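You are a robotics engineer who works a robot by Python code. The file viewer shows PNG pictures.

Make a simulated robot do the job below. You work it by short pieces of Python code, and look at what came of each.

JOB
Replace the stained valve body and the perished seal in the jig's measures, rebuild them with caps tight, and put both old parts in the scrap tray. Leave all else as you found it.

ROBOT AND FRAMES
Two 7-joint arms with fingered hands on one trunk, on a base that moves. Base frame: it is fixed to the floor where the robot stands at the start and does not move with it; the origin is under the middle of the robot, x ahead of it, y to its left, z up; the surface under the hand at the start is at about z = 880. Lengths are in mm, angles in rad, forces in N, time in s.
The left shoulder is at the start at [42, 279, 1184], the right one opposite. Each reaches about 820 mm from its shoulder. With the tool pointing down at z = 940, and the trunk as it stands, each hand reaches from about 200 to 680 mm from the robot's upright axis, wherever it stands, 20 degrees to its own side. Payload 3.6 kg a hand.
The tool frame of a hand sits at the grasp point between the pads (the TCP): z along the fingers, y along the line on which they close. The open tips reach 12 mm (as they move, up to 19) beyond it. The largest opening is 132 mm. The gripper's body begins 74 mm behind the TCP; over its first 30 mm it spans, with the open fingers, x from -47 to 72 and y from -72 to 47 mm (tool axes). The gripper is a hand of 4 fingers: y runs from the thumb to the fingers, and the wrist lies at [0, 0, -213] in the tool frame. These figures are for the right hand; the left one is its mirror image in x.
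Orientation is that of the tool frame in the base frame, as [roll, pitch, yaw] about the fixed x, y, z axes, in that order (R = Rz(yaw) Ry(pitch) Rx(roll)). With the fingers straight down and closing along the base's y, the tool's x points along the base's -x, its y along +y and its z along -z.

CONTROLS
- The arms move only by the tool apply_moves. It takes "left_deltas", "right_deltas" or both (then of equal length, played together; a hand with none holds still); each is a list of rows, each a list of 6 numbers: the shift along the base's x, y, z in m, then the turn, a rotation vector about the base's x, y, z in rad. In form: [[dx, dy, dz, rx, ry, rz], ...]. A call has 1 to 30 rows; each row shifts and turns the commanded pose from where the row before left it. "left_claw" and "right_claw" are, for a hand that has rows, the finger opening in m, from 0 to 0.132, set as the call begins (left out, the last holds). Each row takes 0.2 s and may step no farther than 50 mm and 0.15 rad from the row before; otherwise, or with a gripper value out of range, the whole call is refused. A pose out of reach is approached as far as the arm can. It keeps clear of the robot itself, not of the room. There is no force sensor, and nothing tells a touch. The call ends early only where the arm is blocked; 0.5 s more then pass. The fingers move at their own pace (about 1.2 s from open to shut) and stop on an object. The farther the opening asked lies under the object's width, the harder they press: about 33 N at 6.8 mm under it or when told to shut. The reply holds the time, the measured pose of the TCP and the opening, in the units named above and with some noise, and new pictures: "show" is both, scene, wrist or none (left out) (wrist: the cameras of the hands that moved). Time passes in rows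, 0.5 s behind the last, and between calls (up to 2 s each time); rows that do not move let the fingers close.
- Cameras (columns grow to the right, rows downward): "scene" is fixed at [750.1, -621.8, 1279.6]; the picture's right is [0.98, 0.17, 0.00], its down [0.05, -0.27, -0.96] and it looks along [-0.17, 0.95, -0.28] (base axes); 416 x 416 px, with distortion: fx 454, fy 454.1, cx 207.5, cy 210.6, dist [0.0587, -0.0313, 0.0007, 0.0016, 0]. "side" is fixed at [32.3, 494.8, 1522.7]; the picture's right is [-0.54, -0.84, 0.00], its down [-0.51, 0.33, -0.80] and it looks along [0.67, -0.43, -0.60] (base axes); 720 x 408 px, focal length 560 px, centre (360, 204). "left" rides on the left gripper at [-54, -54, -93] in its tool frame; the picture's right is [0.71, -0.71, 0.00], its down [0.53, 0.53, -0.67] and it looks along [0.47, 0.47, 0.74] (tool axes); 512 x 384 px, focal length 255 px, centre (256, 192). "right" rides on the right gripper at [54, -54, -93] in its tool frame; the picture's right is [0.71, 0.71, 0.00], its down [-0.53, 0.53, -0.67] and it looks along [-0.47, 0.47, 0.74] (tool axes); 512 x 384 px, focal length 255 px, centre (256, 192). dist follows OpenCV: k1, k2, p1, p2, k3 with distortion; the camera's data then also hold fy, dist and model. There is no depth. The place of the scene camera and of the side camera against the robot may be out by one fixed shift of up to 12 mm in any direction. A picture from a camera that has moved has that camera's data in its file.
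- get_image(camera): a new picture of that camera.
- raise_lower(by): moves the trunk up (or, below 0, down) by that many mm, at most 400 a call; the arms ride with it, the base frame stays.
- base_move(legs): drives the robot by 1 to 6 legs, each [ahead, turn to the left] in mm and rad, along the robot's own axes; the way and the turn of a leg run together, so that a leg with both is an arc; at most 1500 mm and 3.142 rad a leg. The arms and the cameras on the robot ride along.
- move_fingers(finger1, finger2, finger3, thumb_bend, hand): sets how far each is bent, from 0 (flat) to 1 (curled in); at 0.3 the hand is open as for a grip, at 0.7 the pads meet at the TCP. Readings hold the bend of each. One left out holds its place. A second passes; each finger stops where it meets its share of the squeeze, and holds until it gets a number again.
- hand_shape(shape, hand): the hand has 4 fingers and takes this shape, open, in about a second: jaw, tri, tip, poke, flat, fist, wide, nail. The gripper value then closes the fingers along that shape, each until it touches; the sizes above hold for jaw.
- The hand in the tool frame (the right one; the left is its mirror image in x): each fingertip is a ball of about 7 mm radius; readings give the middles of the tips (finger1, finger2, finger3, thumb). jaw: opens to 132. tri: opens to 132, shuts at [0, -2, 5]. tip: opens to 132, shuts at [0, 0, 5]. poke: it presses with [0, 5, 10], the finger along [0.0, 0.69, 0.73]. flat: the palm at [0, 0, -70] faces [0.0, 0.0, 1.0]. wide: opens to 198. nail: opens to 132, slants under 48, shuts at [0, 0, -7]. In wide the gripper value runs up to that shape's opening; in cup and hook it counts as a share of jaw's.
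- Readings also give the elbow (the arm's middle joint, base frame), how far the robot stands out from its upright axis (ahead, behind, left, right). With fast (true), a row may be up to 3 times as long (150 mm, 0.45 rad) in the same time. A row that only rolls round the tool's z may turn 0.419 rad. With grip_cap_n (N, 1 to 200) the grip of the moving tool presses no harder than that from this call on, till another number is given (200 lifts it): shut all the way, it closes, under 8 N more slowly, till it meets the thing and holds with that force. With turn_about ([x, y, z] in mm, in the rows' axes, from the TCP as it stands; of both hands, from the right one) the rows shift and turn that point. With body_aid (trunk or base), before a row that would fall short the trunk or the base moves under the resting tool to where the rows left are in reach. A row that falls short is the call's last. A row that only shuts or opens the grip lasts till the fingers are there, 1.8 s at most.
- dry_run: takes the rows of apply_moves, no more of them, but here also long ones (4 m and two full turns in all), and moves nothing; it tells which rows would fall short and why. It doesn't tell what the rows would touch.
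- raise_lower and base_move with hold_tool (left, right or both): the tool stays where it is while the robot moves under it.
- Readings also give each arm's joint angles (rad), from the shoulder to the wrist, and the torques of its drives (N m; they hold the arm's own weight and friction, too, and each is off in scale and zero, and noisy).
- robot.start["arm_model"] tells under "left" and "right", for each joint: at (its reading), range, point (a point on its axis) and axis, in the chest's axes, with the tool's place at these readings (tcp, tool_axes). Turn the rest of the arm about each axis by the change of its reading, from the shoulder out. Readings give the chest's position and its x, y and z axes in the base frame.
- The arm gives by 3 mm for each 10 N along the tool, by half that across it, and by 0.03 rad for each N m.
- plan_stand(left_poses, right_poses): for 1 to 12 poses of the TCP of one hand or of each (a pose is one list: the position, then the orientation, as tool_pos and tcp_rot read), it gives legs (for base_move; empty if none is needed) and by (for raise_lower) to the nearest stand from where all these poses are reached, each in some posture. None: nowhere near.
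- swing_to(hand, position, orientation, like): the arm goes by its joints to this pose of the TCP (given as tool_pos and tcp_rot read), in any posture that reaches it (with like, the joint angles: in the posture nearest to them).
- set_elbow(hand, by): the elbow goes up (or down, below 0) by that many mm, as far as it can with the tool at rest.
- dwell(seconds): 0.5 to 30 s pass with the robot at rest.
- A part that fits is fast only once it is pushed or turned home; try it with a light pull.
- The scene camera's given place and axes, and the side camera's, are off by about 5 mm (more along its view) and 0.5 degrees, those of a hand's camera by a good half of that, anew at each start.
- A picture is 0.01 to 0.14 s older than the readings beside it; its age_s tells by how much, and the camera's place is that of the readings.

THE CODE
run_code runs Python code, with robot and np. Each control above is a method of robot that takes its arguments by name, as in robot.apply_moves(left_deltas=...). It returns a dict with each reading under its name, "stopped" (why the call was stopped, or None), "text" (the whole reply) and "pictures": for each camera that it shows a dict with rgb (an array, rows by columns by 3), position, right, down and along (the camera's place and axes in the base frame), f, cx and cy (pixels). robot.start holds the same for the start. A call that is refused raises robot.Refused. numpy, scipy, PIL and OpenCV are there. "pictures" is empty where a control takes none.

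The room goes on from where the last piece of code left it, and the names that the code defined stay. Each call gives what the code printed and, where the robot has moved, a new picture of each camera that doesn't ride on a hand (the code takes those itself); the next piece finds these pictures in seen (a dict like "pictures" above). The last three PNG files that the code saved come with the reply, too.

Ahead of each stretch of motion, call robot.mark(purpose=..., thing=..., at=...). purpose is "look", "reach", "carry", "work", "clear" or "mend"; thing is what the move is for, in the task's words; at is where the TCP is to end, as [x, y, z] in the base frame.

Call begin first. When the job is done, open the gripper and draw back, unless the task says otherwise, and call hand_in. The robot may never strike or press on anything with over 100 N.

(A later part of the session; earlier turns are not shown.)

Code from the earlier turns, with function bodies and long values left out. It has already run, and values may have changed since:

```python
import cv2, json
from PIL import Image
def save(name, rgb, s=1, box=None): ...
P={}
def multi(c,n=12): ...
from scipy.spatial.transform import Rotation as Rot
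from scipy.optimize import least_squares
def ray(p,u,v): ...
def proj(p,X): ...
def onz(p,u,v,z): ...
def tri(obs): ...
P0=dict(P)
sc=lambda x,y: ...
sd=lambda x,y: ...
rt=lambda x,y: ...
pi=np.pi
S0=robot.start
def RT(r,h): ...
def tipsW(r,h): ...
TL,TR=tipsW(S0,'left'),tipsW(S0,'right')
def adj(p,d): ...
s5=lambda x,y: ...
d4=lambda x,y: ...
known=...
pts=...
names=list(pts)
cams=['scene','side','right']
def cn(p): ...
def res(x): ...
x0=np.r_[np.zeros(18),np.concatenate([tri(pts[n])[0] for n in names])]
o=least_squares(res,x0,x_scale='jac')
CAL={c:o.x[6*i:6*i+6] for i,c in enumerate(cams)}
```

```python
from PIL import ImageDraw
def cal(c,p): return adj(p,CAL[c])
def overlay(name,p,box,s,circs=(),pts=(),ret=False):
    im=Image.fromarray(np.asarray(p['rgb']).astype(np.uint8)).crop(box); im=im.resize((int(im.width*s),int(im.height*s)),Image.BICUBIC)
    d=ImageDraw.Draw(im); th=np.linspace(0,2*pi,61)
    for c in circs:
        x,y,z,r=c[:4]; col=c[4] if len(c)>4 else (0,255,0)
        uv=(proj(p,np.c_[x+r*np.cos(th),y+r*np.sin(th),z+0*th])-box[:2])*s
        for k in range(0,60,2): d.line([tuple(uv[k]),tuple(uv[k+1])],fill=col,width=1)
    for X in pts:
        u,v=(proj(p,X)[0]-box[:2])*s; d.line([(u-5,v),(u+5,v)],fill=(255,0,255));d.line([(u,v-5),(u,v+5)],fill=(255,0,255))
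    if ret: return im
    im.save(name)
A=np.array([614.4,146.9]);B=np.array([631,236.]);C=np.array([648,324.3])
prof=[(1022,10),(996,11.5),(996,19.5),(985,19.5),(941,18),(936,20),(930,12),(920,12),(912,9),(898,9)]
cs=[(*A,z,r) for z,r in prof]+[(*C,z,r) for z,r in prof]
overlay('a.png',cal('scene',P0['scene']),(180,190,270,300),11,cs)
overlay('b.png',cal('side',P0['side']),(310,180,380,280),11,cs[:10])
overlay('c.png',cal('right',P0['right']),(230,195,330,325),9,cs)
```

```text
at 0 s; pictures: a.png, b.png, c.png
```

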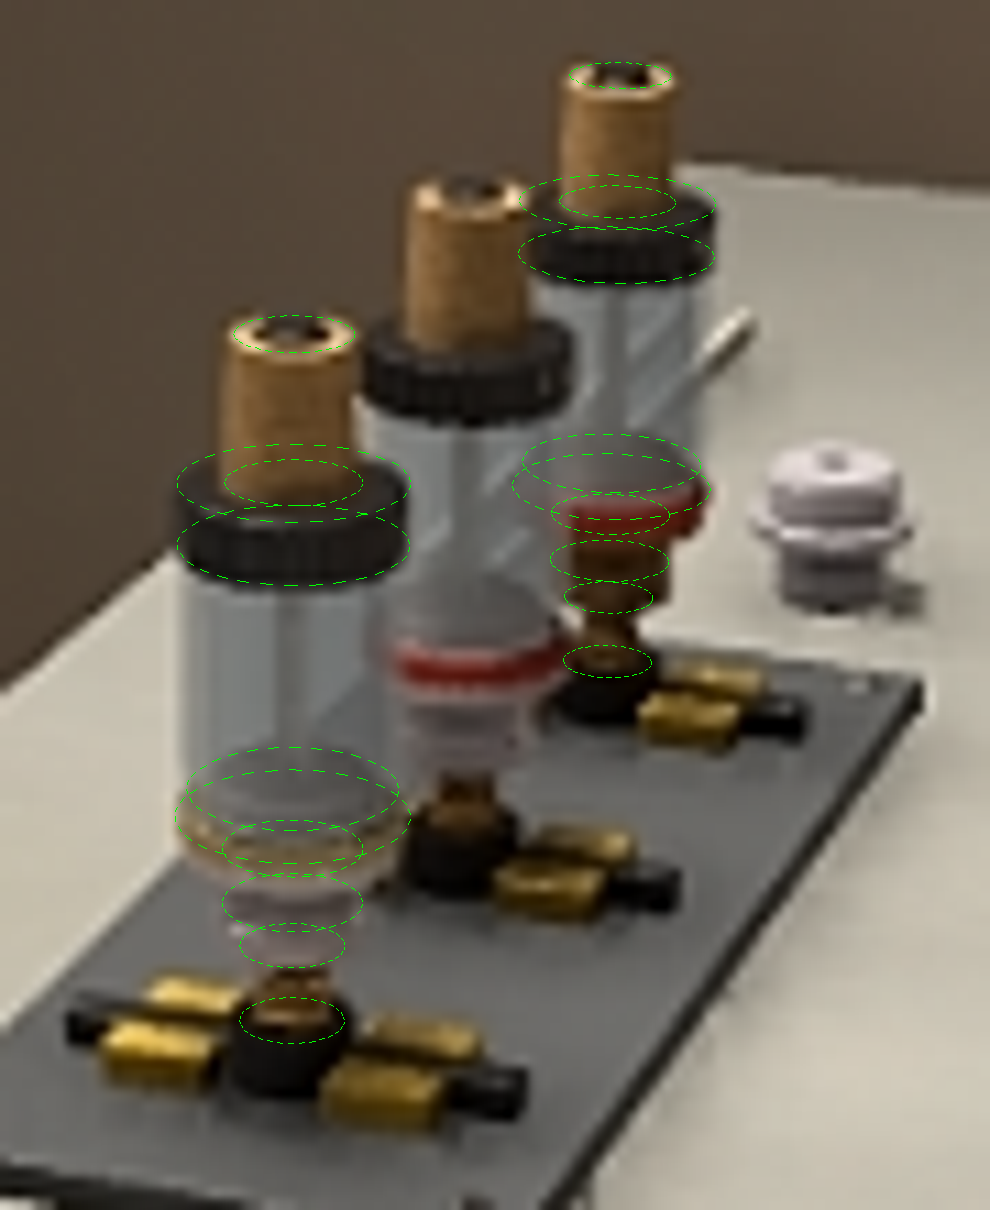

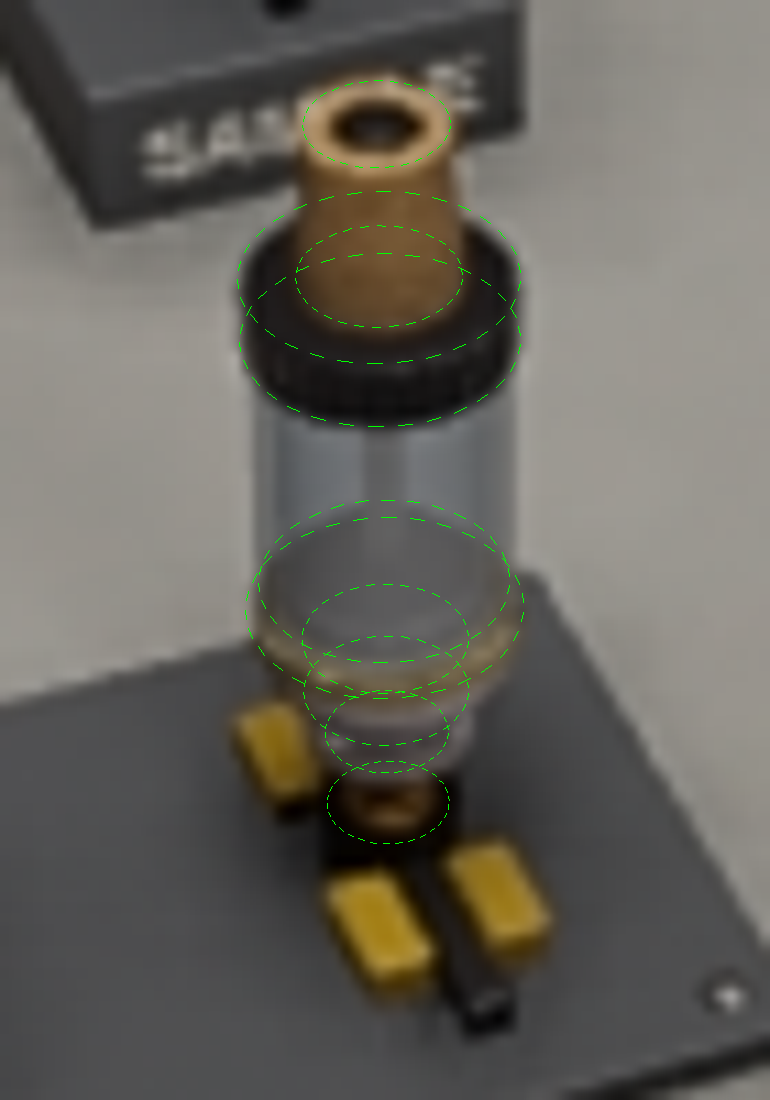

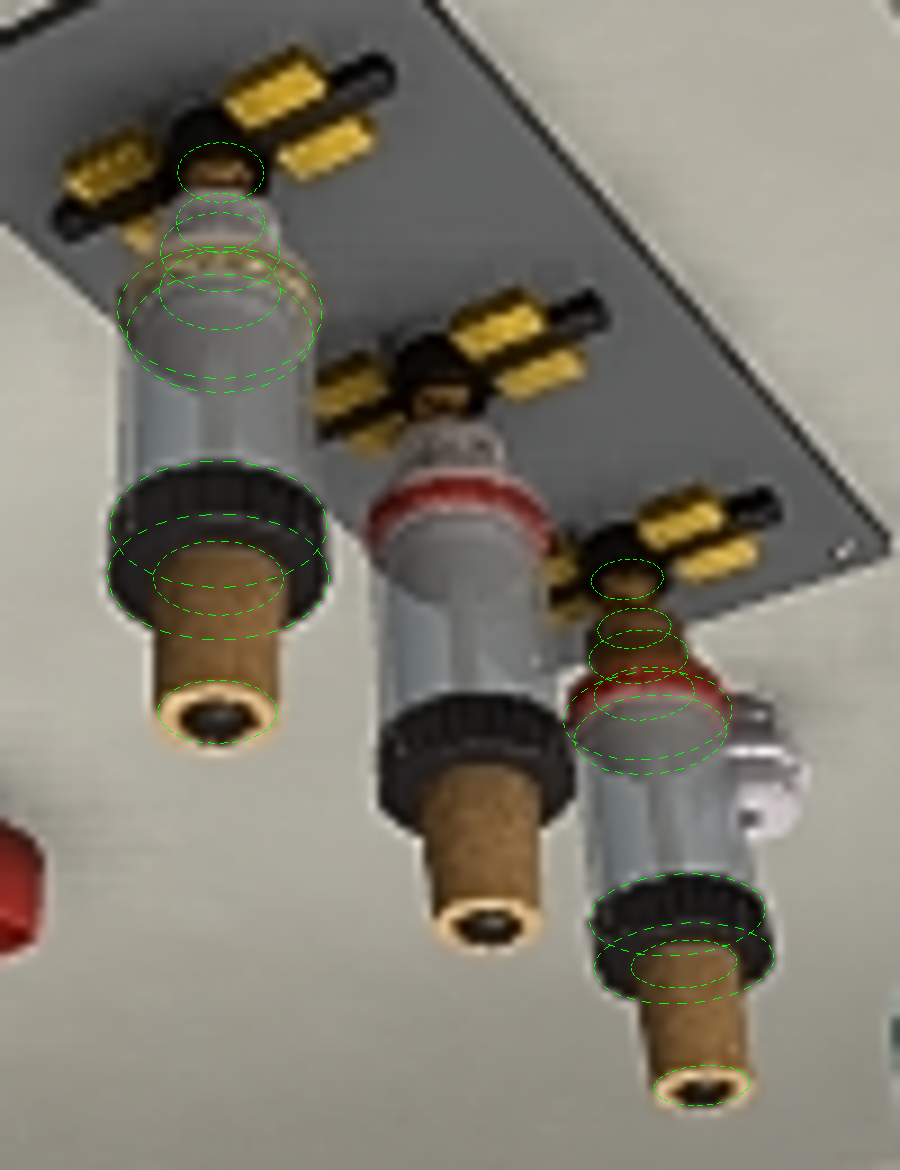

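```python
AM=S0['arm_model']
def fk(h,q,full=False):
    m=AM[h]; R=np.eye(3); t=np.zeros(3); P_=[];Ax=[]
    for i in range(7):
        p=np.array(m['point'][i]);a=np.array(m['axis'][i]);a=a/np.linalg.norm(a)
        P_.append(R@p+t);Ax.append(R@a)
        Ri=Rot.from_rotvec(a*(q[i]-m['at'][i])).as_matrix()
        t=R@(p-Ri@p)+t; R=R@Ri
    T=R@np.array(m['tcp'])+t; RR=R@np.array(m['tool_axes']).T
    return (RR,T,np.array(P_),np.array(Ax)) if full else (RR,T)
def ik(h,Rg,Tg,q0,chest):
    Rc,tc=chest; Rg=Rc.T@Rg; Tg=Rc.T@(np.array(Tg)-tc)
    lo,hi=np.array(AM[h]['range']).T
    def f(q):
        R,T=fk(h,q); return np.r_[T-Tg,300*Rot.from_matrix(Rg.T@R).as_rotvec(),0.5*(q-q0)]
    o=least_squares(f,np.clip(q0,lo+.021,hi-.021),bounds=(lo+.02,hi-.02),max_nfev=60)
    return o.x,np.linalg.norm(o.fun[:6])
def Rz(a): return Rot.from_rotvec([0,0,a]).as_matrix()
RD=np.diag([-1.,1,-1])
def down(yaw): return Rz(yaw)@RD
def chest_at(x,y,hd,up): return Rz(hd)@np.array(S0['chest axes']).T, np.array([x,y,0])+Rz(hd)@np.array([3.4,5,1172.7+up])
def ikfree(h,T,chest,tilt=None):
    q0=np.array(AM[h]['at']); best=None
    for yaw in (0,):
        R=down(yaw) if tilt is None else tilt@down(yaw)
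        q,e=ik(h,R,T,q0,chest)
    return q,e
for st in [(170,0,0,60),(200,60,0,60),(230,100,-.19,60),(230,100,-.19,0),(200,100,0,60)]:
    ch=chest_at(*st); print(st)
    for h,n,T in [('left','C hi',[*C,1060]),('left','C lo',[*C,925]),('left','V',[686,423,895]),('left','tray',[890,290,920]),('left','A hi',[*A,1060]),('right','A hi',[*A,1060]),('right','A lo',[*A,930]),('right','ring',[469,-211,888]),('right','tray',[885,230,920])]:
        q,e=ikfree(h,T,ch); print('  ',h,n,round(e),q.round(2))
```

```text
(170, 0, 0, 60)
   left C hi 0 [ 1.09  1.07 -0.79  1.7  -1.67  1.8  -0.77]
   left C lo 0 [ 0.9   0.98 -0.91  1.63 -1.86  1.56 -0.82]
   left V 0 [ 0.88  1.01 -0.9   1.29 -1.84  1.45 -1.18]
   left tray 70 [ 1.4   0.35 -1.35  0.19 -1.52  1.25 -1.48]
   left A hi 0 [ 1.32  0.75 -1.01  1.77 -1.64  1.76 -0.32]
   right A hi 0 [ 1.71 -0.13 -1.1   0.75  1.45 -1.65 -0.38]
   right A lo 0 [ 1.5  -0.25 -1.24  0.6   1.34 -1.45 -0.45]
   right ring 0 [ 0.84  0.98 -1.2   2.28  1.08 -1.52 -0.13]
   right tray 203 [ 1.59 -0.26 -1.42  0.19  1.6  -1.04 -0.81]
(200, 60, 0, 60)
   left C hi 0 [ 1.11  0.99 -0.81  1.85 -1.66  1.82 -0.55]
   left C lo 0 [ 0.94  0.93 -0.99  1.78 -1.88  1.56 -0.61]
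   left V 0 [ 0.85  1.   -0.92  1.53 -1.87  1.48 -0.95]
   left tray 47 [ 1.43  0.27 -1.44  0.19 -1.45  1.28 -1.39]
   left A hi 0 [ 1.31  0.56 -0.95  1.79 -1.71  1.85 -0.16]
   right A hi 0 [ 1.56  0.12 -1.1   1.28  1.44 -1.72 -0.14]
   right A lo 0 [ 1.37  0.05 -1.26  1.2   1.28 -1.53 -0.19]
   right ring 0 [ 0.74  1.22 -1.19  2.41  1.06 -1.41 -0.21]
   right tray 154 [ 1.56 -0.23 -1.29  0.19  1.47 -1.13 -0.86]
(230, 100, -0.19, 60)
   left C hi 0 [ 0.96  1.21 -0.7   2.18 -1.56  1.79 -0.26]
   left C lo 0 [ 0.8   1.16 -0.97  2.11 -1.87  1.51 -0.31]
   left V 0 [ 0.61  1.29 -0.85  1.92 -1.85  1.38 -0.66]
   left tray 0 [ 1.21  0.59 -1.01  0.71 -1.85  1.47 -1.07]
   left A hi 0 [ 1.26  0.68 -0.94  2.03 -1.64  1.85  0.16]
   right A hi 0 [ 1.59  0.04 -1.11  1.33  1.45 -1.72 -0.2 ]
   right A lo 0 [ 1.38 -0.02 -1.29  1.25  1.28 -1.53 -0.25]
   right ring 0 [ 0.81  1.16 -1.21  2.33  1.1  -1.41 -0.42]
   right tray 153 [ 1.63 -0.35 -1.59  0.19  1.79 -1.1  -0.91]
(230, 100, -0.19, 0)
   left C hi 0 [ 1.1   1.25 -0.67  2.14 -1.41  1.86 -0.24]
   left C lo 0 [ 0.85  1.19 -0.84  2.17 -1.74  1.64 -0.29]
   left V 0 [ 0.66  1.37 -0.76  1.98 -1.73  1.48 -0.65]
   left tray 0 [ 1.27  0.66 -0.99  0.82 -1.83  1.58 -1.02]
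   left A hi 0 [ 1.4   0.72 -0.91  2.   -1.48  1.87  0.18]
   right A hi 0 [ 1.71  0.07 -1.04  1.3   1.55 -1.78 -0.2 ]
   right A lo 0 [ 1.47  0.01 -1.21  1.31  1.36 -1.62 -0.22]
   right ring 0 [ 0.86  1.22 -1.07  2.42  1.27 -1.51 -0.4 ]
   right tray 146 [ 1.72 -0.33 -1.47  0.19  1.74 -1.19 -0.92]
(200, 100, 0, 60)
   left C hi 0 [ 1.16  0.89 -0.85  1.83 -1.67  1.84 -0.47]
   left C lo 0 [ 1.    0.85 -1.05  1.77 -1.88  1.57 -0.52]
   left V 0 [ 0.88  0.94 -0.94  1.56 -1.9   1.5  -0.86]
   left tray 51 [ 1.45  0.21 -1.48  0.19 -1.41  1.27 -1.33]
   left A hi 0 [ 1.45  0.51 -1.1   1.7  -1.63  1.72 -0.12]
   right A hi 0 [ 1.51  0.24 -1.08  1.44  1.44 -1.75 -0.12]
   right A lo 0 [ 1.31  0.18 -1.25  1.37  1.27 -1.55 -0.17]
   right ring 0 [ 0.58  1.33 -1.04  2.39  1.09 -1.37 -0.37]
   right tray 136 [ 1.54 -0.19 -1.26  0.19  1.44 -1.16 -0.9 ]
at 0 s; pictures: none, as the robot has not moved
```

```python
sdc=cal('side',P0['side']); scc=cal('scene',P0['scene']); rtc=cal('right',P0['right'])
g=(255*(P0['side']['rgb']/255.)**0.5).astype(np.uint8)
save('a.png',g,3,(300,200,720,408))
g=(255*(P0['right']['rgb']/255.)**0.5).astype(np.uint8)
save('b.png',g,2)
g=(255*(P0['left']['rgb']/255.)**0.5).astype(np.uint8)
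save('c.png',g,2)
e1=onz(sdc,1222/2,490/2,881);e2=onz(sdc,500/2,710/2,881);print(e1,e2)
ey=(e2-e1)[:2];ey/=np.linalg.norm(ey);ex=np.array([ey[1],-ey[0]]);print(ex,np.arctan2(ex[1],ex[0]),ex@e1[:2],ey@e1[:2])
for z in (100,200,300,400):
    X=onz(sdc,945/2,735/2,z);print(z,X.round(),ex@X[:2],ey@X[:2])
for z in (500,600,700,800):
    X=onz(sdc,1062/2,810/2,z);Y=onz(sdc,1115/2,560/2,z);print(z,ex@X[:2],ey@X[:2],ex@Y[:2],ey@Y[:2])
```

```text
[ 405.80309408 -255.17965832  881.        ] [523.20925479 355.91865028 881.        ]
[ 0.98204003 -0.18867267] -0.1898103662155475 446.6603108581602 -174.0326862718593
100 [ 727. -357.  100.] 780.9529537979946 -213.93190424955463
200 [ 678. -297.  200.] 721.5044037483334 -164.27066124162565
300 [ 629. -237.  300.] 662.055853698672 -114.60941823369657
400 [ 580. -177.  400.] 602.6073036490108 -64.9481752257676
500 420.5592176880003 -79.00711581151165 694.3992910750732 -352.5678887693945
600 373.19312624743617 -23.066106121665207 620.0456476212297 -269.6668527485653
700 325.8270348068721 32.8749035681812 545.6920041673862 -186.7658167277359
800 278.4609433663081 88.81591325802763 471.3383607135427 -103.86478070690653
at 0 s; pictures: a.png, b.png, c.png
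```

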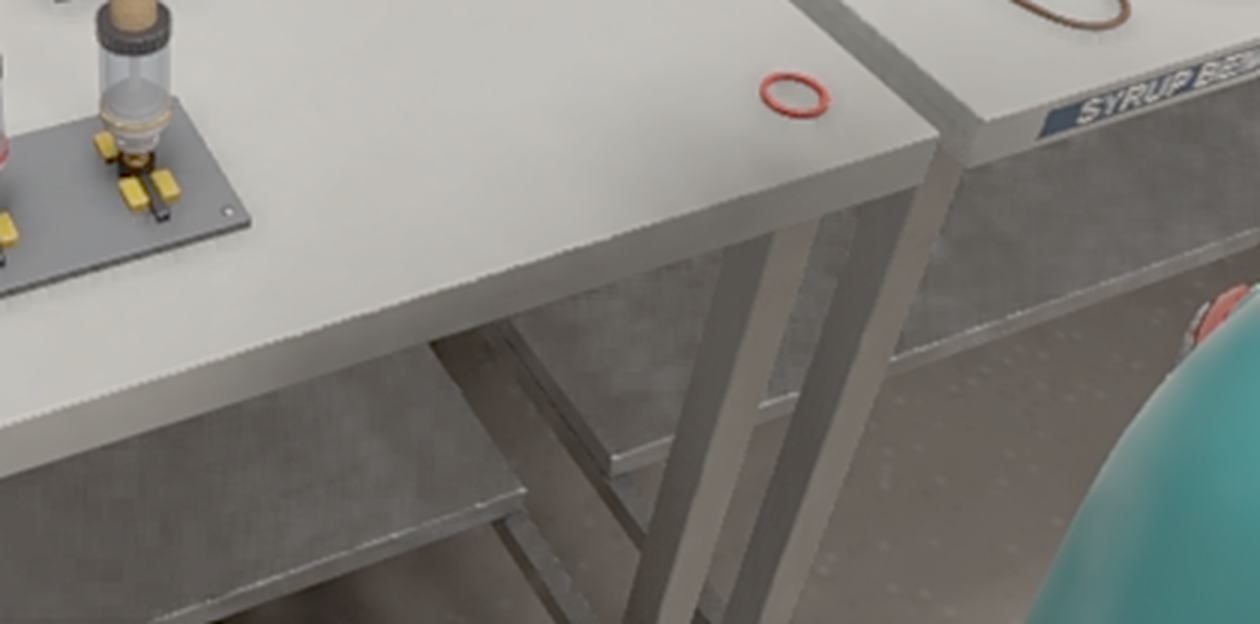

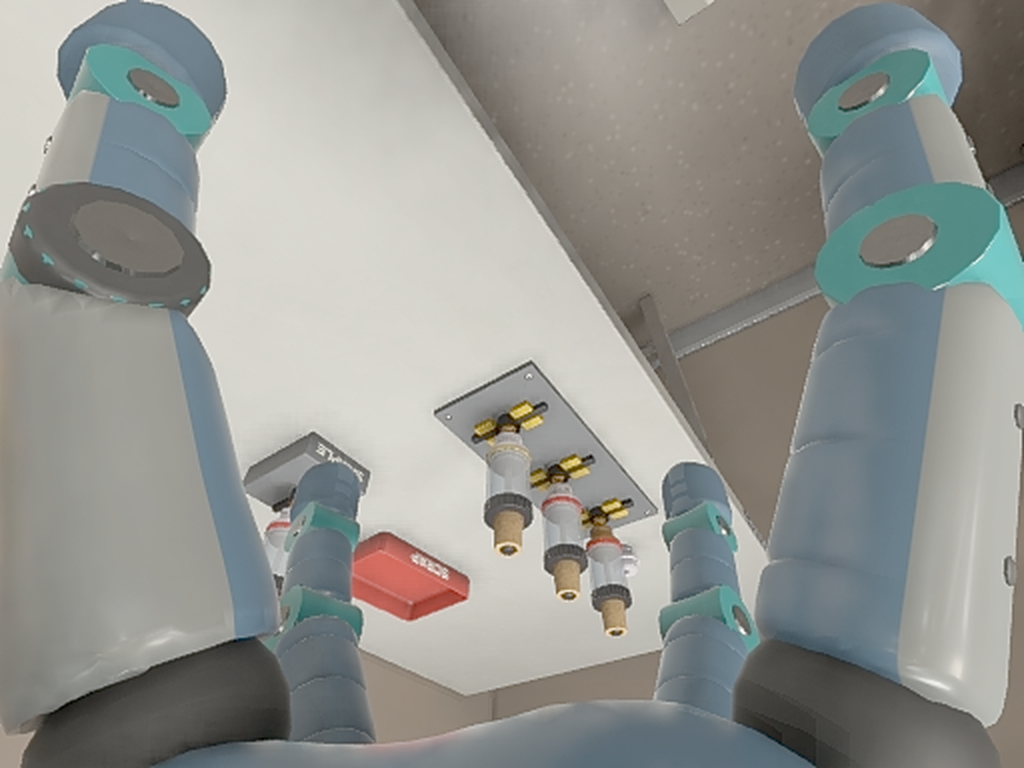

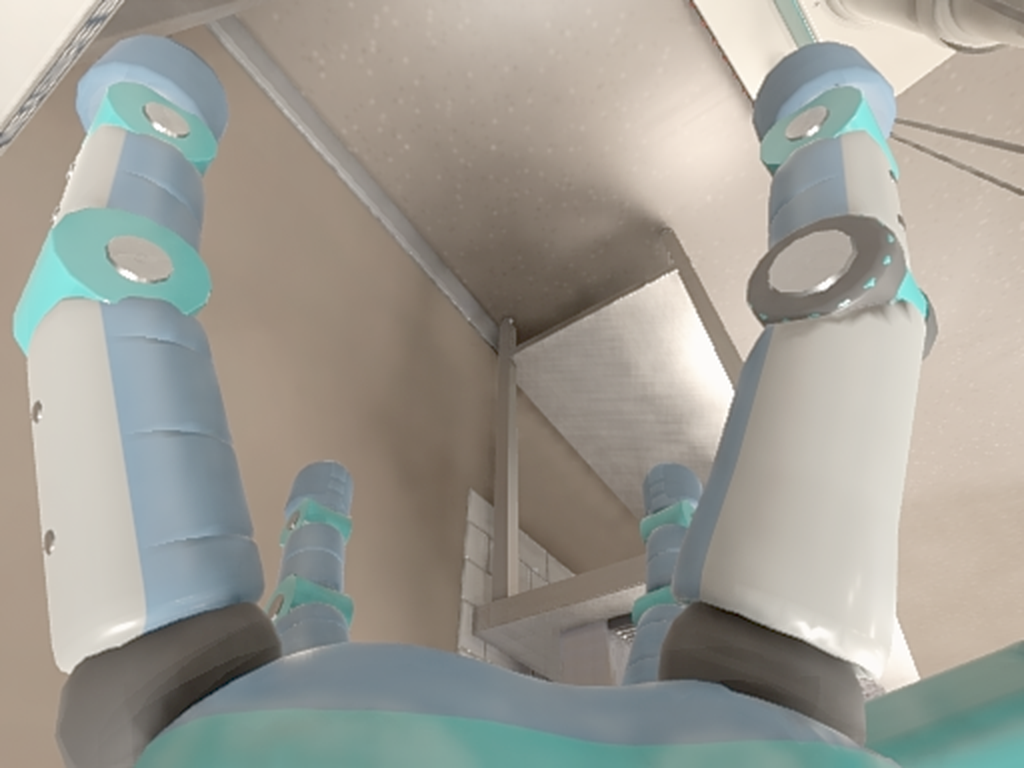

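```python
for u,v in [(215,28),(497,340),(510,322),(663,230)]:
    X=onz(P0['left'],u/2,v/2,0);print('wall/shelf',X.round(),round(ex@X[:2]),round(ey@X[:2]))
def simlegs(legs,st=(0,0,0)):
    x,y,h=st;out=[]
    for L,a in legs:
        for k in range(20):
            h+=a/40;x+=L/20*np.cos(h);y+=L/20*np.sin(h);h+=a/40;out.append((x,y,h))
    return np.array(out)
goal=183*ex+125*ey;print(goal)
f=lambda p:simlegs([(50,p[0]),(p[1],0),(70,-p[0]-.19)])[-1,:2]-goal
p=least_squares(f,[.5,110]).x;legs=[[50,p[0]],[p[1],0],[70,-p[0]-.19]];print(legs)
tr=simlegs(legs)
for x,y,h in tr[::5].tolist()+[tr[-1]]:
    c=np.array([x,y])+Rz(h)[:2,:2]@[250,-245];l=np.array([x,y])+Rz(h)[:2,:2]@[145,634]
    print(round(ex@c),round(ey@c),'elbow',l.round())
ch=chest_at(*goal,-.19,0)
for n,(u,v) in dict(t1=(850,703),t2=(1022,722),t3=(1000,643),t4=(855,629)).items(): print(n,onz(scc,u/2.5,v/2.5,908))
for h,n,T in [('left','C hi',[*C,1100]),('left','tray',[890,300,900]),('left','tray',[885,240,900]),('left','A hi',[*A,1060]),('right','A hi',[*A,1080]),('right','A lo',[*A,930]),('right','ring',[469,-211,888])]:
    q,e=ikfree(h,T,ch); print('  ',h,n,round(e),q.round(2))
```

```text
wall/shelf [734. 916.   0.] 548 1038
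wall/shelf [-221. 1083.    0.] -421 1021
wall/shelf [-202. 1007.    0.] -388 951
wall/shelf [-278.  519.   -0.] -371 457
[203.29740956  88.22790525]
[[50, np.float64(0.5928941742138643)], [np.float64(107.70592091564374), 0], [70, np.float64(-0.7828941742138642)]]
300 -184 elbow [129. 638.]
336 -135 elbow [ 45. 651.]
364 -80 elbow [-39. 651.]
384 -22 elbow [-122.  640.]
397 29 elbow [-182.  624.]
416 48 elbow [-160.  639.]
436 67 elbow [-138.  654.]
455 86 elbow [-115.  669.]
472 90 elbow [-71. 692.]
477 33 elbow [ 69. 729.]
471 -24 elbow [213. 738.]
454 -79 elbow [356. 719.]
433 -120 elbow [465. 683.]
t1 [860.05427495 179.98683323 908.        ]
t2 [976.83221672 171.6502777  908.        ]
t3 [994.60844122 325.40646278 908.        ]
t4 [879.15796477 334.71506595 908.        ]
   left C hi 0 [ 1.19  1.25 -0.66  2.   -1.37  1.94 -0.34]
   left tray 0 [ 1.34  0.52 -1.03  0.41 -1.81  1.49 -1.27]
   left tray 0 [ 1.42  0.35 -1.09  0.21 -1.76  1.46 -1.27]
   left A hi 0 [ 1.38  0.75 -0.89  1.93 -1.51  1.89  0.07]
   right A hi 0 [ 1.79  0.01 -1.04  1.08  1.57 -1.78 -0.33]
   right A lo 0 [ 1.52 -0.05 -1.2   1.12  1.37 -1.6  -0.33]
   right ring 0 [ 0.91  1.13 -1.07  2.33  1.29 -1.55 -0.42]
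at 0 s; pictures: none, as the robot has not moved
```

```python
def show(r,hs=('left','right')):
    print('t',r['time'],'stopped',r['stopped'])
    for h in hs:
        print(h,np.round(r[h+'_tool_pos'],1),np.round(r[h+'_tcp_rot'],3),'open',r[h+'_opening'],'q',np.round(r[h+'_joint angles'],2))
        print('   tips',r[h+'_fingertips'],'bend',r[h+'_bend'])
robot.mark(purpose='reach',thing="the jig's measures",at=[642,444,1163])
r=robot.base_move(legs=[[50,0.593],[108,0],[70,-0.783]])
print(r['text'])
```

```text
time: 5.4
left_tool_pos: [632.4, 474.9, 1162.4]
left_tcp_rot: [-3.141, -0.003, 2.99]
left_opening: 132.0
left_shape: jaw
left_bend: [0.3, 0.3, 0.3, 0.3]
left_fingertips: [[-73.0, -0.2, 4.9], [0.0, 73.6, 5.0], [73.1, 0.5, 5.2], [-0.2, -73.1, 4.9]]
left_joint angles: [1.087, 1.581, -0.489, 1.859, -1.25, 2.012, -0.908]
left_joint torques: [7.29, 6.96, 4.57, -0.98, 0.04, -0.1, -0.19]
left_elbow: [434.7, 643.1, 1246.6]
right_tool_pos: [609.5, -9.0, 1137.6]
right_tcp_rot: [3.141, -0.004, 2.987]
right_opening: 132.0
right_shape: jaw
right_bend: [0.3, 0.3, 0.3, 0.3]
right_fingertips: [[71.3, 0.3, 4.9], [-0.4, 71.6, 5.1], [-72.5, 0.1, 4.3], [0.7, -72.5, 5.1]]
right_joint angles: [1.627, 0.504, -0.867, 1.585, 1.677, -1.983, -0.124]
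right_joint torques: [13.13, 3.86, 4.87, 0.6, -0.05, -0.06, -0.04]
right_elbow: [509.6, -255.2, 1232.4]
trunk travel left (down, up): [-450.0, 226.0]
robot x, y, heading: [206.9, 102.4, -0.146]
stands out: [496.0, 256.0, 633.0, 372.0]
chest position: [209.8, 101.6, 1172.0]
chest axes: [[0.9881, -0.152, -0.0216], [0.152, 0.9884, 0.0001], [0.0213, -0.0033, 0.9998]]
at 5 s; pictures: scene, side
```

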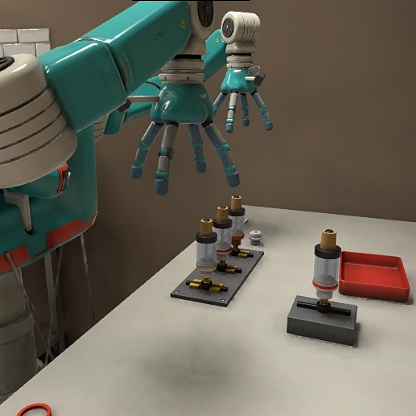

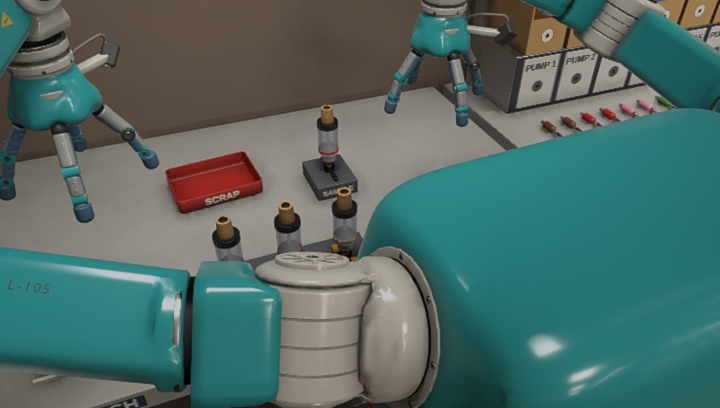

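```python
def snap(c,n=6):
    rs=[robot.get_image(camera=c) for _ in range(n)]
    ims=[r['pictures'][c] for r in rs]
    p=dict(ims[-1]); p['rgb']=np.mean([i['rgb'].astype(float) for i in ims],0).clip(0,255).astype(np.uint8)
    for k in ['position','right','down','along']: p[k]=np.mean([i[k] for i in ims],0)
    p['pos_sd']=np.std([i['position'] for i in ims],0)
    p['r']=rs[-1]
    return p
P1={c:snap(c) for c in ['scene','side','left','right']}
print(P1['right']['pos_sd'],P1['right']['r'].keys())
r1=r
cs=[(*X,z,rr) for X in (A,B,C) for z,rr in [(1022,10.5),(985,20),(932,20)]]
overlay('a.png',P1['right'],(0,0,512,384),2.5,cs)
overlay('b.png',P1['left'],(0,0,512,384),2,cs)
overlay('c.png',cal('scene',P1['scene']),(120,60,300,220),5,pts=list(tipsW(r,'left'))+list(tipsW(r,'right')))
```

```text
[1.13686838e-13 0.00000000e+00 0.00000000e+00] dict_keys(['stopped', 'text', 'taken', 'pictures'])
at 5 s; pictures: a.png, b.png, c.png
```

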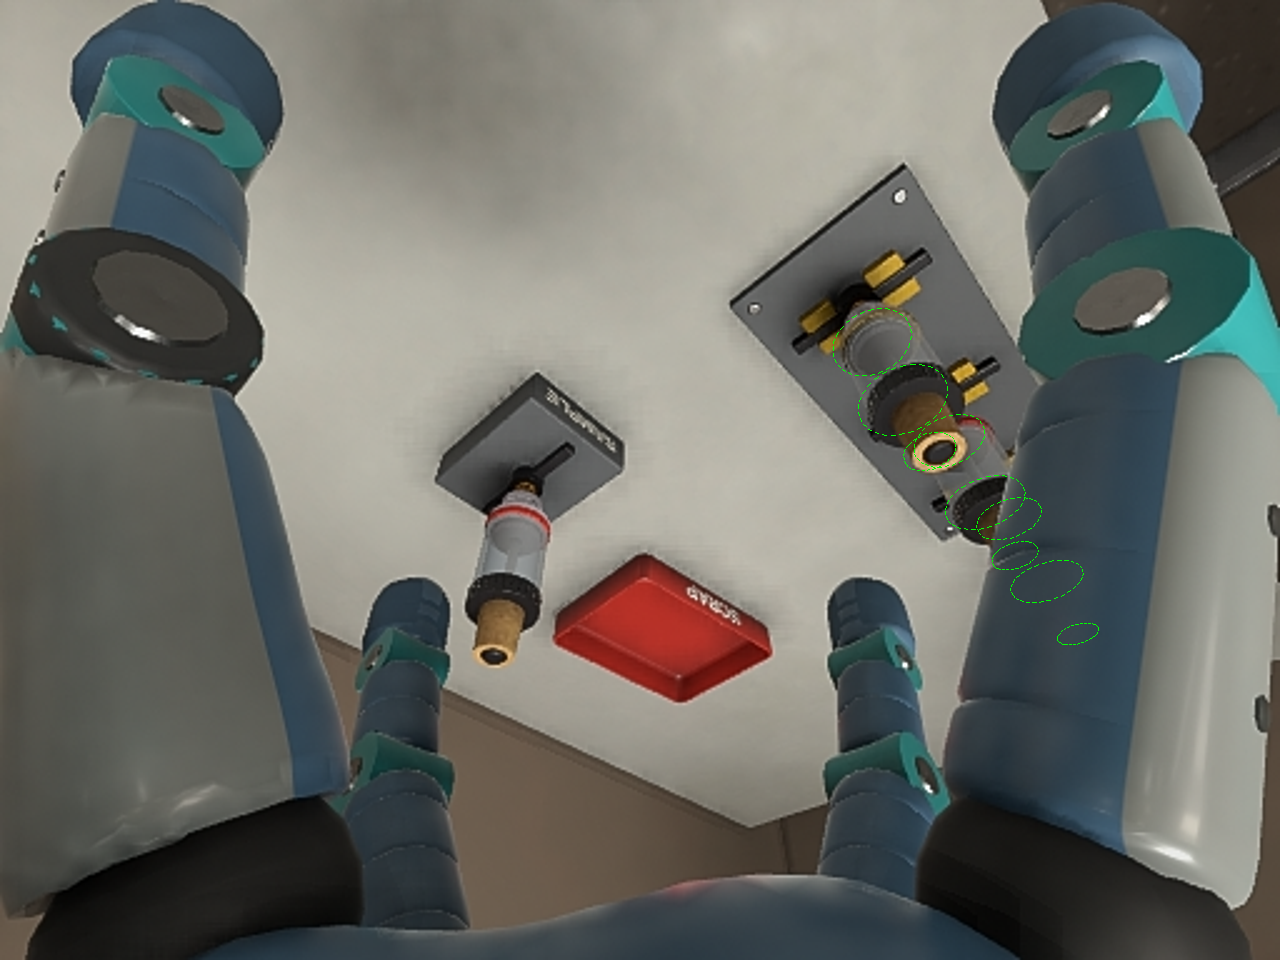

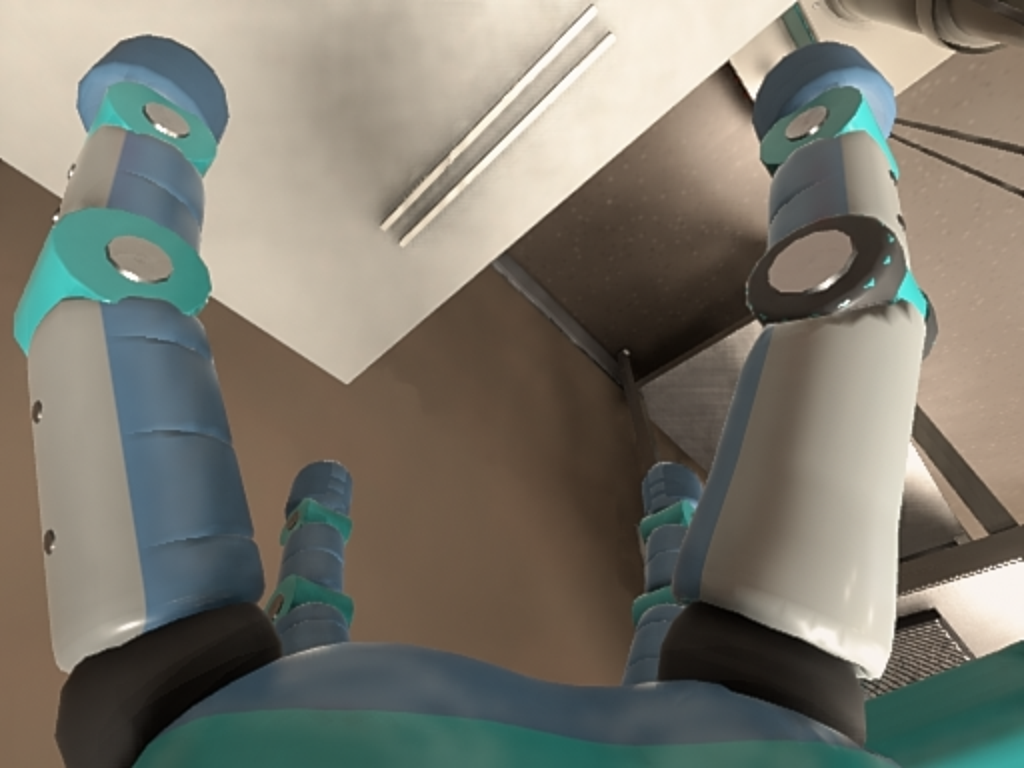

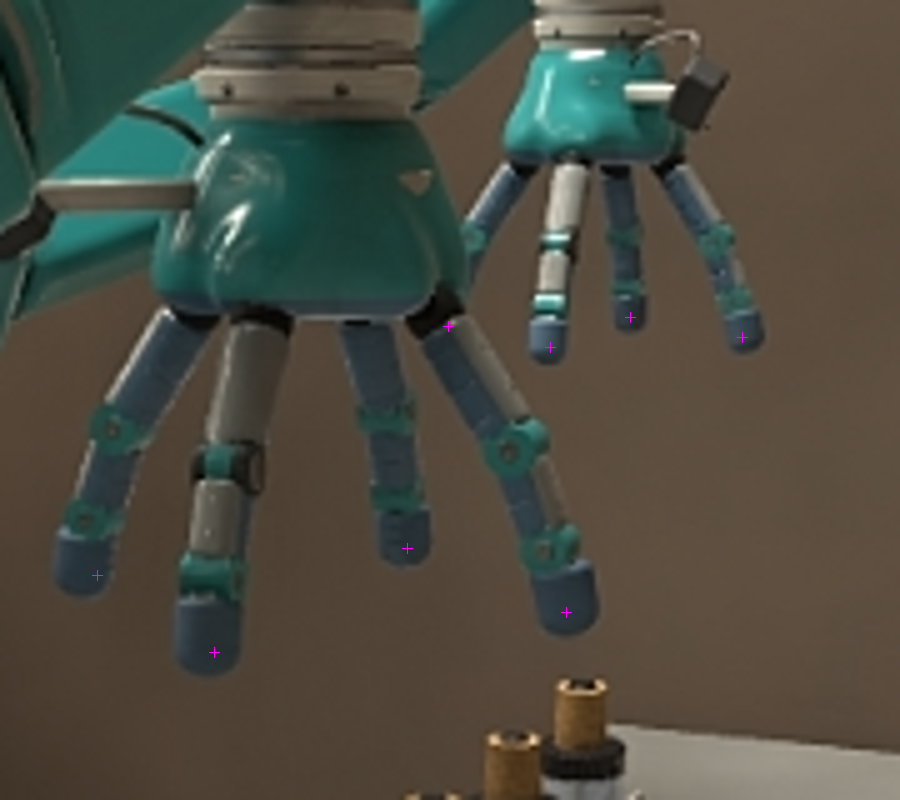

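```python
LAST={'r':r1}
CMD={h:list(RT(r1,h)) for h in ('left','right')}
def yaw_of(R):
    M=R@RD.T; return np.arctan2(M[1,0],M[0,0])
YAW={h:yaw_of(CMD[h][0]) for h in CMD}
LOG=[]
def prof_s(n,ease=True):
    # fraction of the way after each of n rows: soft start and stop
    if n<=2 or not ease: return np.arange(1,n+1)/n
    k=max(1,min(3,n//3)); w=np.ones(n)
    for i in range(k): w[i]=w[-1-i]=(i+1)/(k+1)
    return np.cumsum(w)/w.sum()
def plan(h,wps,yaw=None,tilt=None,v=35,w=0.14,rnd=25,n=None,ease=True,yawspan=(0,1)):
    """rounded polyline through wps (mm); yaw is absolute and unwrapped; tilt is a rotation vector on top"""
    R0,T0=CMD[h]; y0=YAW[h]; y1=y0 if yaw is None else yaw
    t0=Rot.from_matrix(R0@down(y0).T).as_rotvec(); t1=np.zeros(3) if tilt is None else np.array(tilt,float)
    W=[T0]+[np.array(p,float) for p in wps]; pts=[W[0]]
    for i in range(1,len(W)-1):
        a,b,c=W[i-1],W[i],W[i+1]; la,lc=np.linalg.norm(b-a),np.linalg.norm(c-b)
        p0=b+(a-b)*min(rnd/max(la,1e-6),.5);p2=b+(c-b)*min(rnd/max(lc,1e-6),.5)
        pts+=[(1-s)**2*p0+2*s*(1-s)*b+s*s*p2 for s in np.linspace(0,1,9)]
    pts.append(W[-1]); pts=np.array(pts); L=np.r_[0,np.cumsum(np.linalg.norm(np.diff(pts,axis=0),axis=1)+1e-9)]
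    m=n or 1
    while True:
        s=prof_s(m,ease); T=np.stack([np.interp(s*L[-1],L,pts[:,k]) for k in range(3)],1)
        sy=np.clip((s-yawspan[0])/(yawspan[1]-yawspan[0]),0,1)
        Rs=[Rot.from_rotvec(t0+(t1-t0)*a).as_matrix()@down(y0+(y1-y0)*a) for a in sy]
        dT=np.diff(np.vstack([T0,T]),axis=0); dR=np.array([Rot.from_matrix(b@a.T).as_rotvec() for a,b in zip([R0]+Rs[:-1],Rs)])
        if n or (np.linalg.norm(dT,axis=1).max()<=v and np.linalg.norm(dR,axis=1).max()<=w): break
        m+=1
    return np.c_[dT/1000,dR].tolist(),(Rs[-1],T[-1],y1)
def do(pl,claw=None,cap=None,quiet=False):
    """pl: {hand:(rows,end)}"""
    kw={}; N=max(len(p[0]) for p in pl.values())
    for h,(rows,end) in pl.items():
        kw[h+'_deltas']=rows+[[0]*6]*(N-len(rows))
        if claw and h in claw: kw[h+'_claw']=claw[h]/1000
    if cap: kw['grip_cap_n']=cap
    r=robot.apply_moves(**kw); LAST['r']=r; LOG.append(r)
    for h,(rows,end) in pl.items():
        CMD[h]=[end[0],end[1]]; YAW[h]=end[2]
        R,T=RT(r,h); e=Rot.from_matrix(R@end[0].T).as_rotvec(); tp=np.array(r[h+'_fingertips'])
        if not quiet:
            print(h,'t',r['time'],'rows',N,'pos',T.round(1),'err',(T-end[1]).round(1),'rot err',e.round(3),'yaw',round(end[2],2),'open',r[h+'_opening'])
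            print('   q',np.round(r[h+'_joint angles'],2),'tq',r[h+'_joint torques'])
            print('   tips',tp.tolist(),'mid',tipsW(r,h).mean(0).round(1))
    if r['stopped']: print('STOPPED',r['stopped'])
    return r
def go(h,wps,yaw=None,claw=None,cap=None,quiet=False,**k):
    return do({h:plan(h,wps,yaw,**k)},None if claw is None else {h:claw},cap,quiet)
def grip(h,claw,cap=None,n=1,quiet=False):
    return do({h:([[0]*6]*n,(CMD[h][0],CMD[h][1],YAW[h]))},{h:claw},cap,quiet)
rows,end=plan('left',[[*C,1110],[*C,1050]],yaw=-2.45,rnd=60)
print(len(rows))
print(robot.dry_run(left_deltas=rows+[[0,0,-.05,0,0,0],[0,0,0,0,0,2.8],[0,0,0,0,0,2.8]])['text'])
```

```text
20
every row is in reach
left fingertips at the last pose, as now bent (base frame): [[575.0, 323.0, 996.0], [648.0, 251.0, 996.0], [721.0, 324.0, 996.0], [647.0, 397.0, 996.0]]
at 5 s; pictures: scene, side
```

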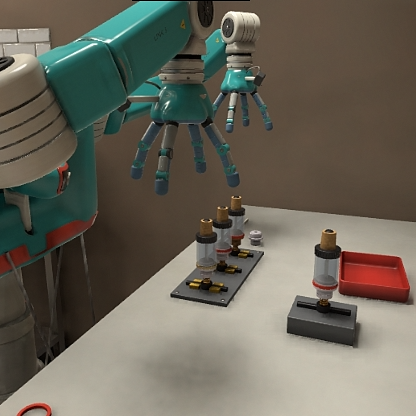

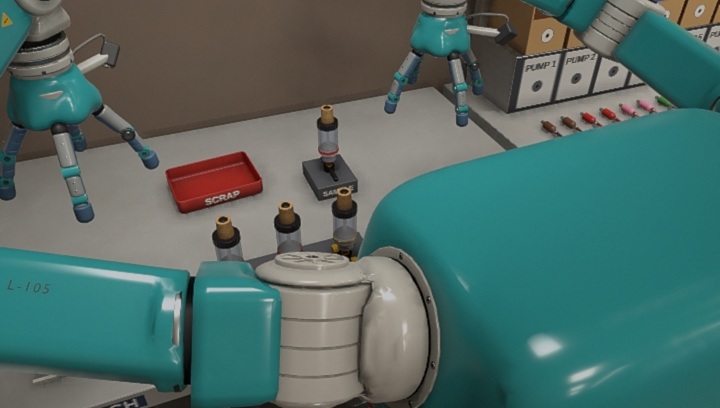

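```python
robot.mark(purpose='reach',thing='cap of the measure with the stained valve body',at=[648,324,1000])
r=go('left',[[*C,1110],[*C,1045]],yaw=-2.45,rnd=60,claw=66)
PL1=snap('left'); PL1['r']=r
cs=[(*X,z,rr) for X in (B,C) for z,rr in [(1022,10.5),(995,20),(985,20),(932,20)]]
overlay('a.png',PL1,(0,0,512,384),2.5,cs,pts=tipsW(r,'left'))
overlay('b.png',cal('scene',snap('scene')),(180,120,300,280),6,cs[4:],pts=tipsW(r,'left'))
```

```text
left t 10.5 rows 20 pos [ 647.9  322.1 1045.5] err [-0.1 -2.2  0.5] rot err [0.003 0.005 0.003] yaw -2.45 open 65.4
   q [ 1.24  1.23 -0.9   2.02 -1.43  1.75 -2.79] tq [10.9, 4.38, 4.76, -0.74, 0.07, 0.07, -0.11]
   tips [[-40.4, -0.1, 4.9], [0.2, 39.3, 4.0], [40.1, -0.2, 5.1], [-0.6, -39.4, 5.1]] mid [ 647.7  322.1 1040.7]
at 10 s; pictures: scene, side, a.png, b.png
```

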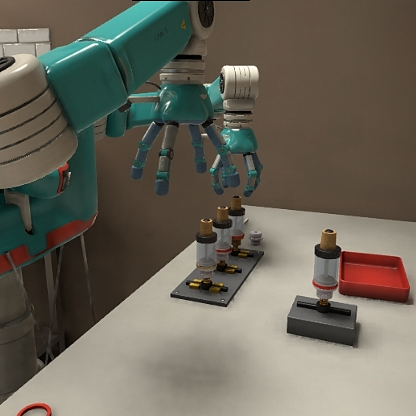

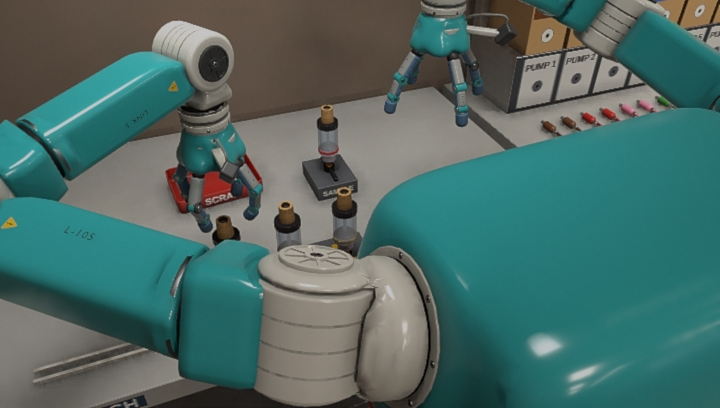

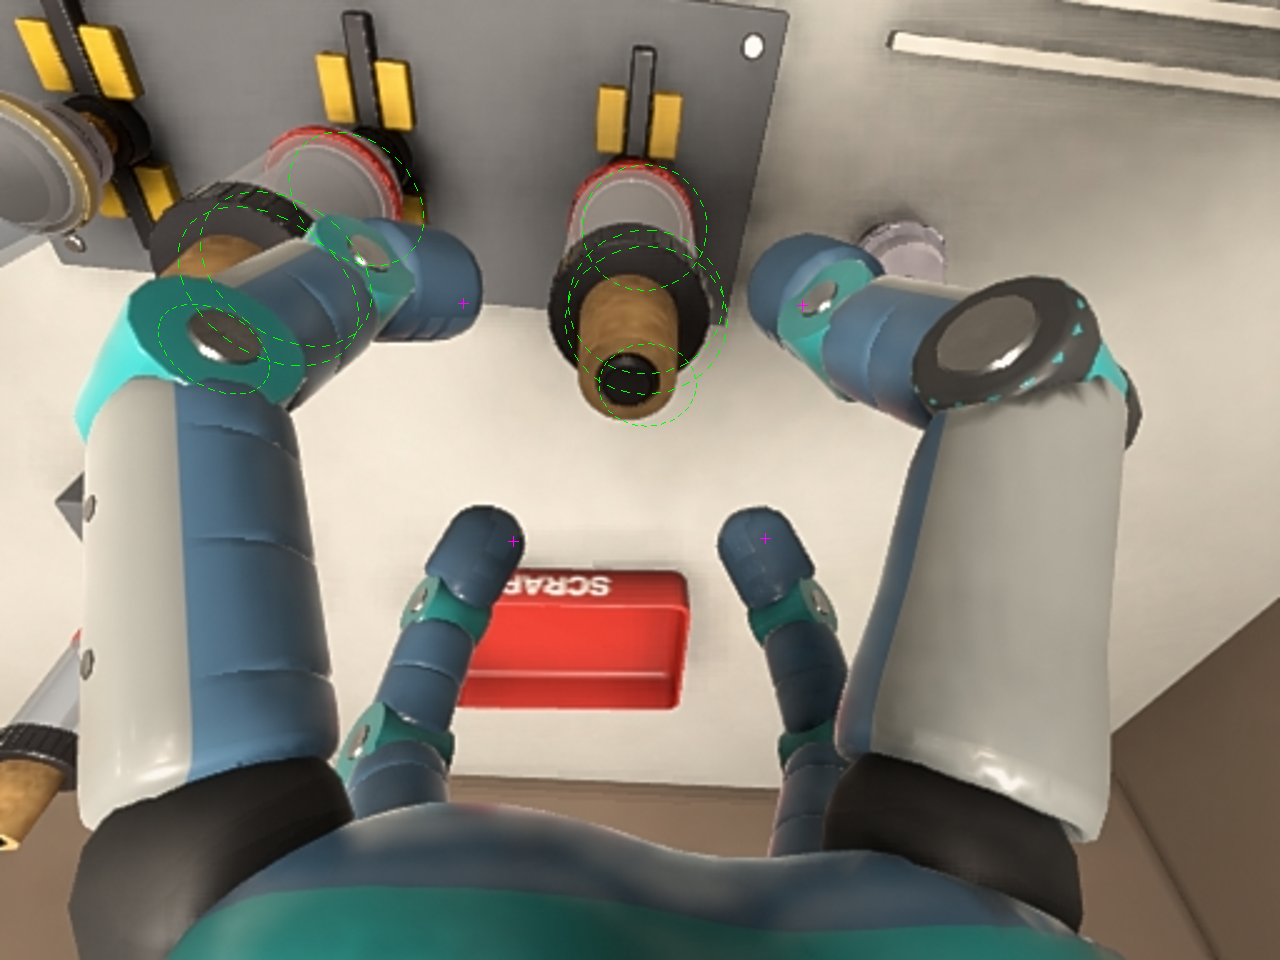

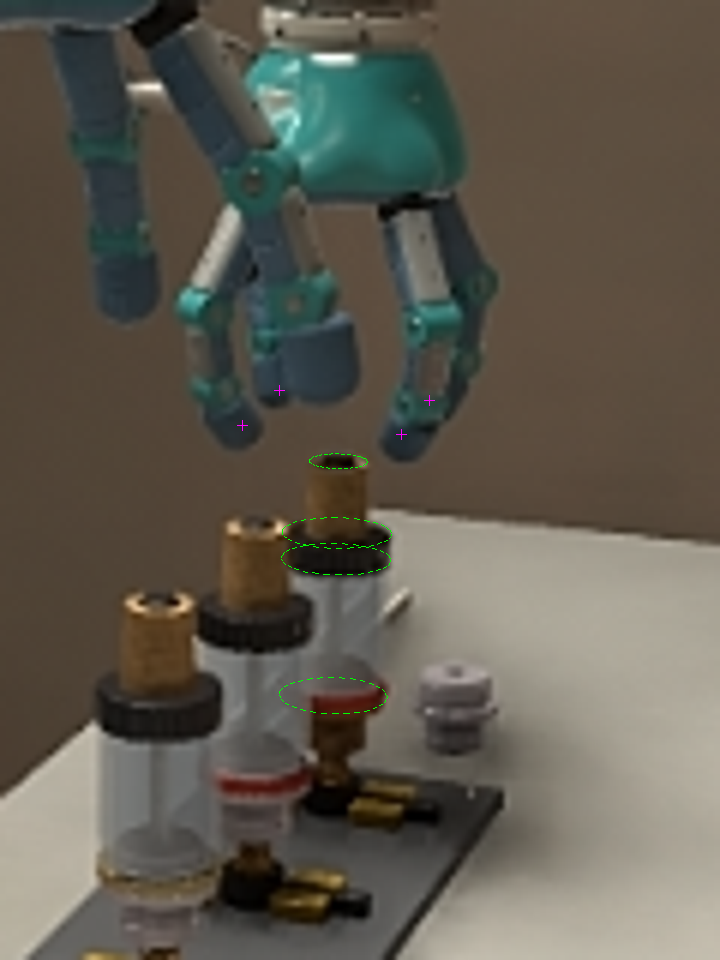

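```python
r=go('left',[[648,325.5,995.5]],v=20,claw=56)
PL2=snap('left'); PL2['r']=r
r=grip('left',25)
PL3=snap('left'); PL3['r']=r
cs=[(*X,z,rr) for X in (C,) for z,rr in [(1022,10.5),(995,20),(985,20),(932,20)]]
overlay('a.png',PL2,(0,0,512,384),2,cs,pts=tipsW(PL2['r'],'left'))
overlay('b.png',PL3,(0,0,512,384),2,cs,pts=tipsW(r,'left'))
overlay('c.png',cal('scene',snap('scene')),(180,150,300,280),7,cs,pts=tipsW(r,'left'))
```

```text
left t 11.7 rows 4 pos [647.  323.7 997.7] err [-1.  -1.8  2.2] rot err [0.003 0.005 0.003] yaw -2.45 open 56.1
   q [ 1.16  1.22 -0.96  2.05 -1.53  1.66 -2.8 ] tq [10.38, 5.09, 5.07, -0.29, 0.12, 0.02, -0.2]
   tips [[-34.6, 0.0, 5.1], [-0.1, 34.6, 4.9], [35.5, -0.2, 5.2], [0.0, -35.6, 5.4]] mid [646.9 324.1 992.6]
left t 13.0 rows 1 pos [647.2 323.7 997.4] err [-0.8 -1.8  1.9] rot err [0.001 0.007 0.002] yaw -2.45 open 36.3
   q [ 1.16  1.22 -0.96  2.05 -1.53  1.66 -2.8 ] tq [10.93, 4.95, 5.6, -0.11, 0.1, -0.06, -0.23]
   tips [[-21.7, -0.3, 4.4], [-0.8, 23.3, 4.1], [22.9, 0.2, 3.5], [-0.8, -21.5, 3.9]] mid [647.4 323.3 993.4]
at 13 s; pictures: scene, side, a.png, b.png, c.png
```

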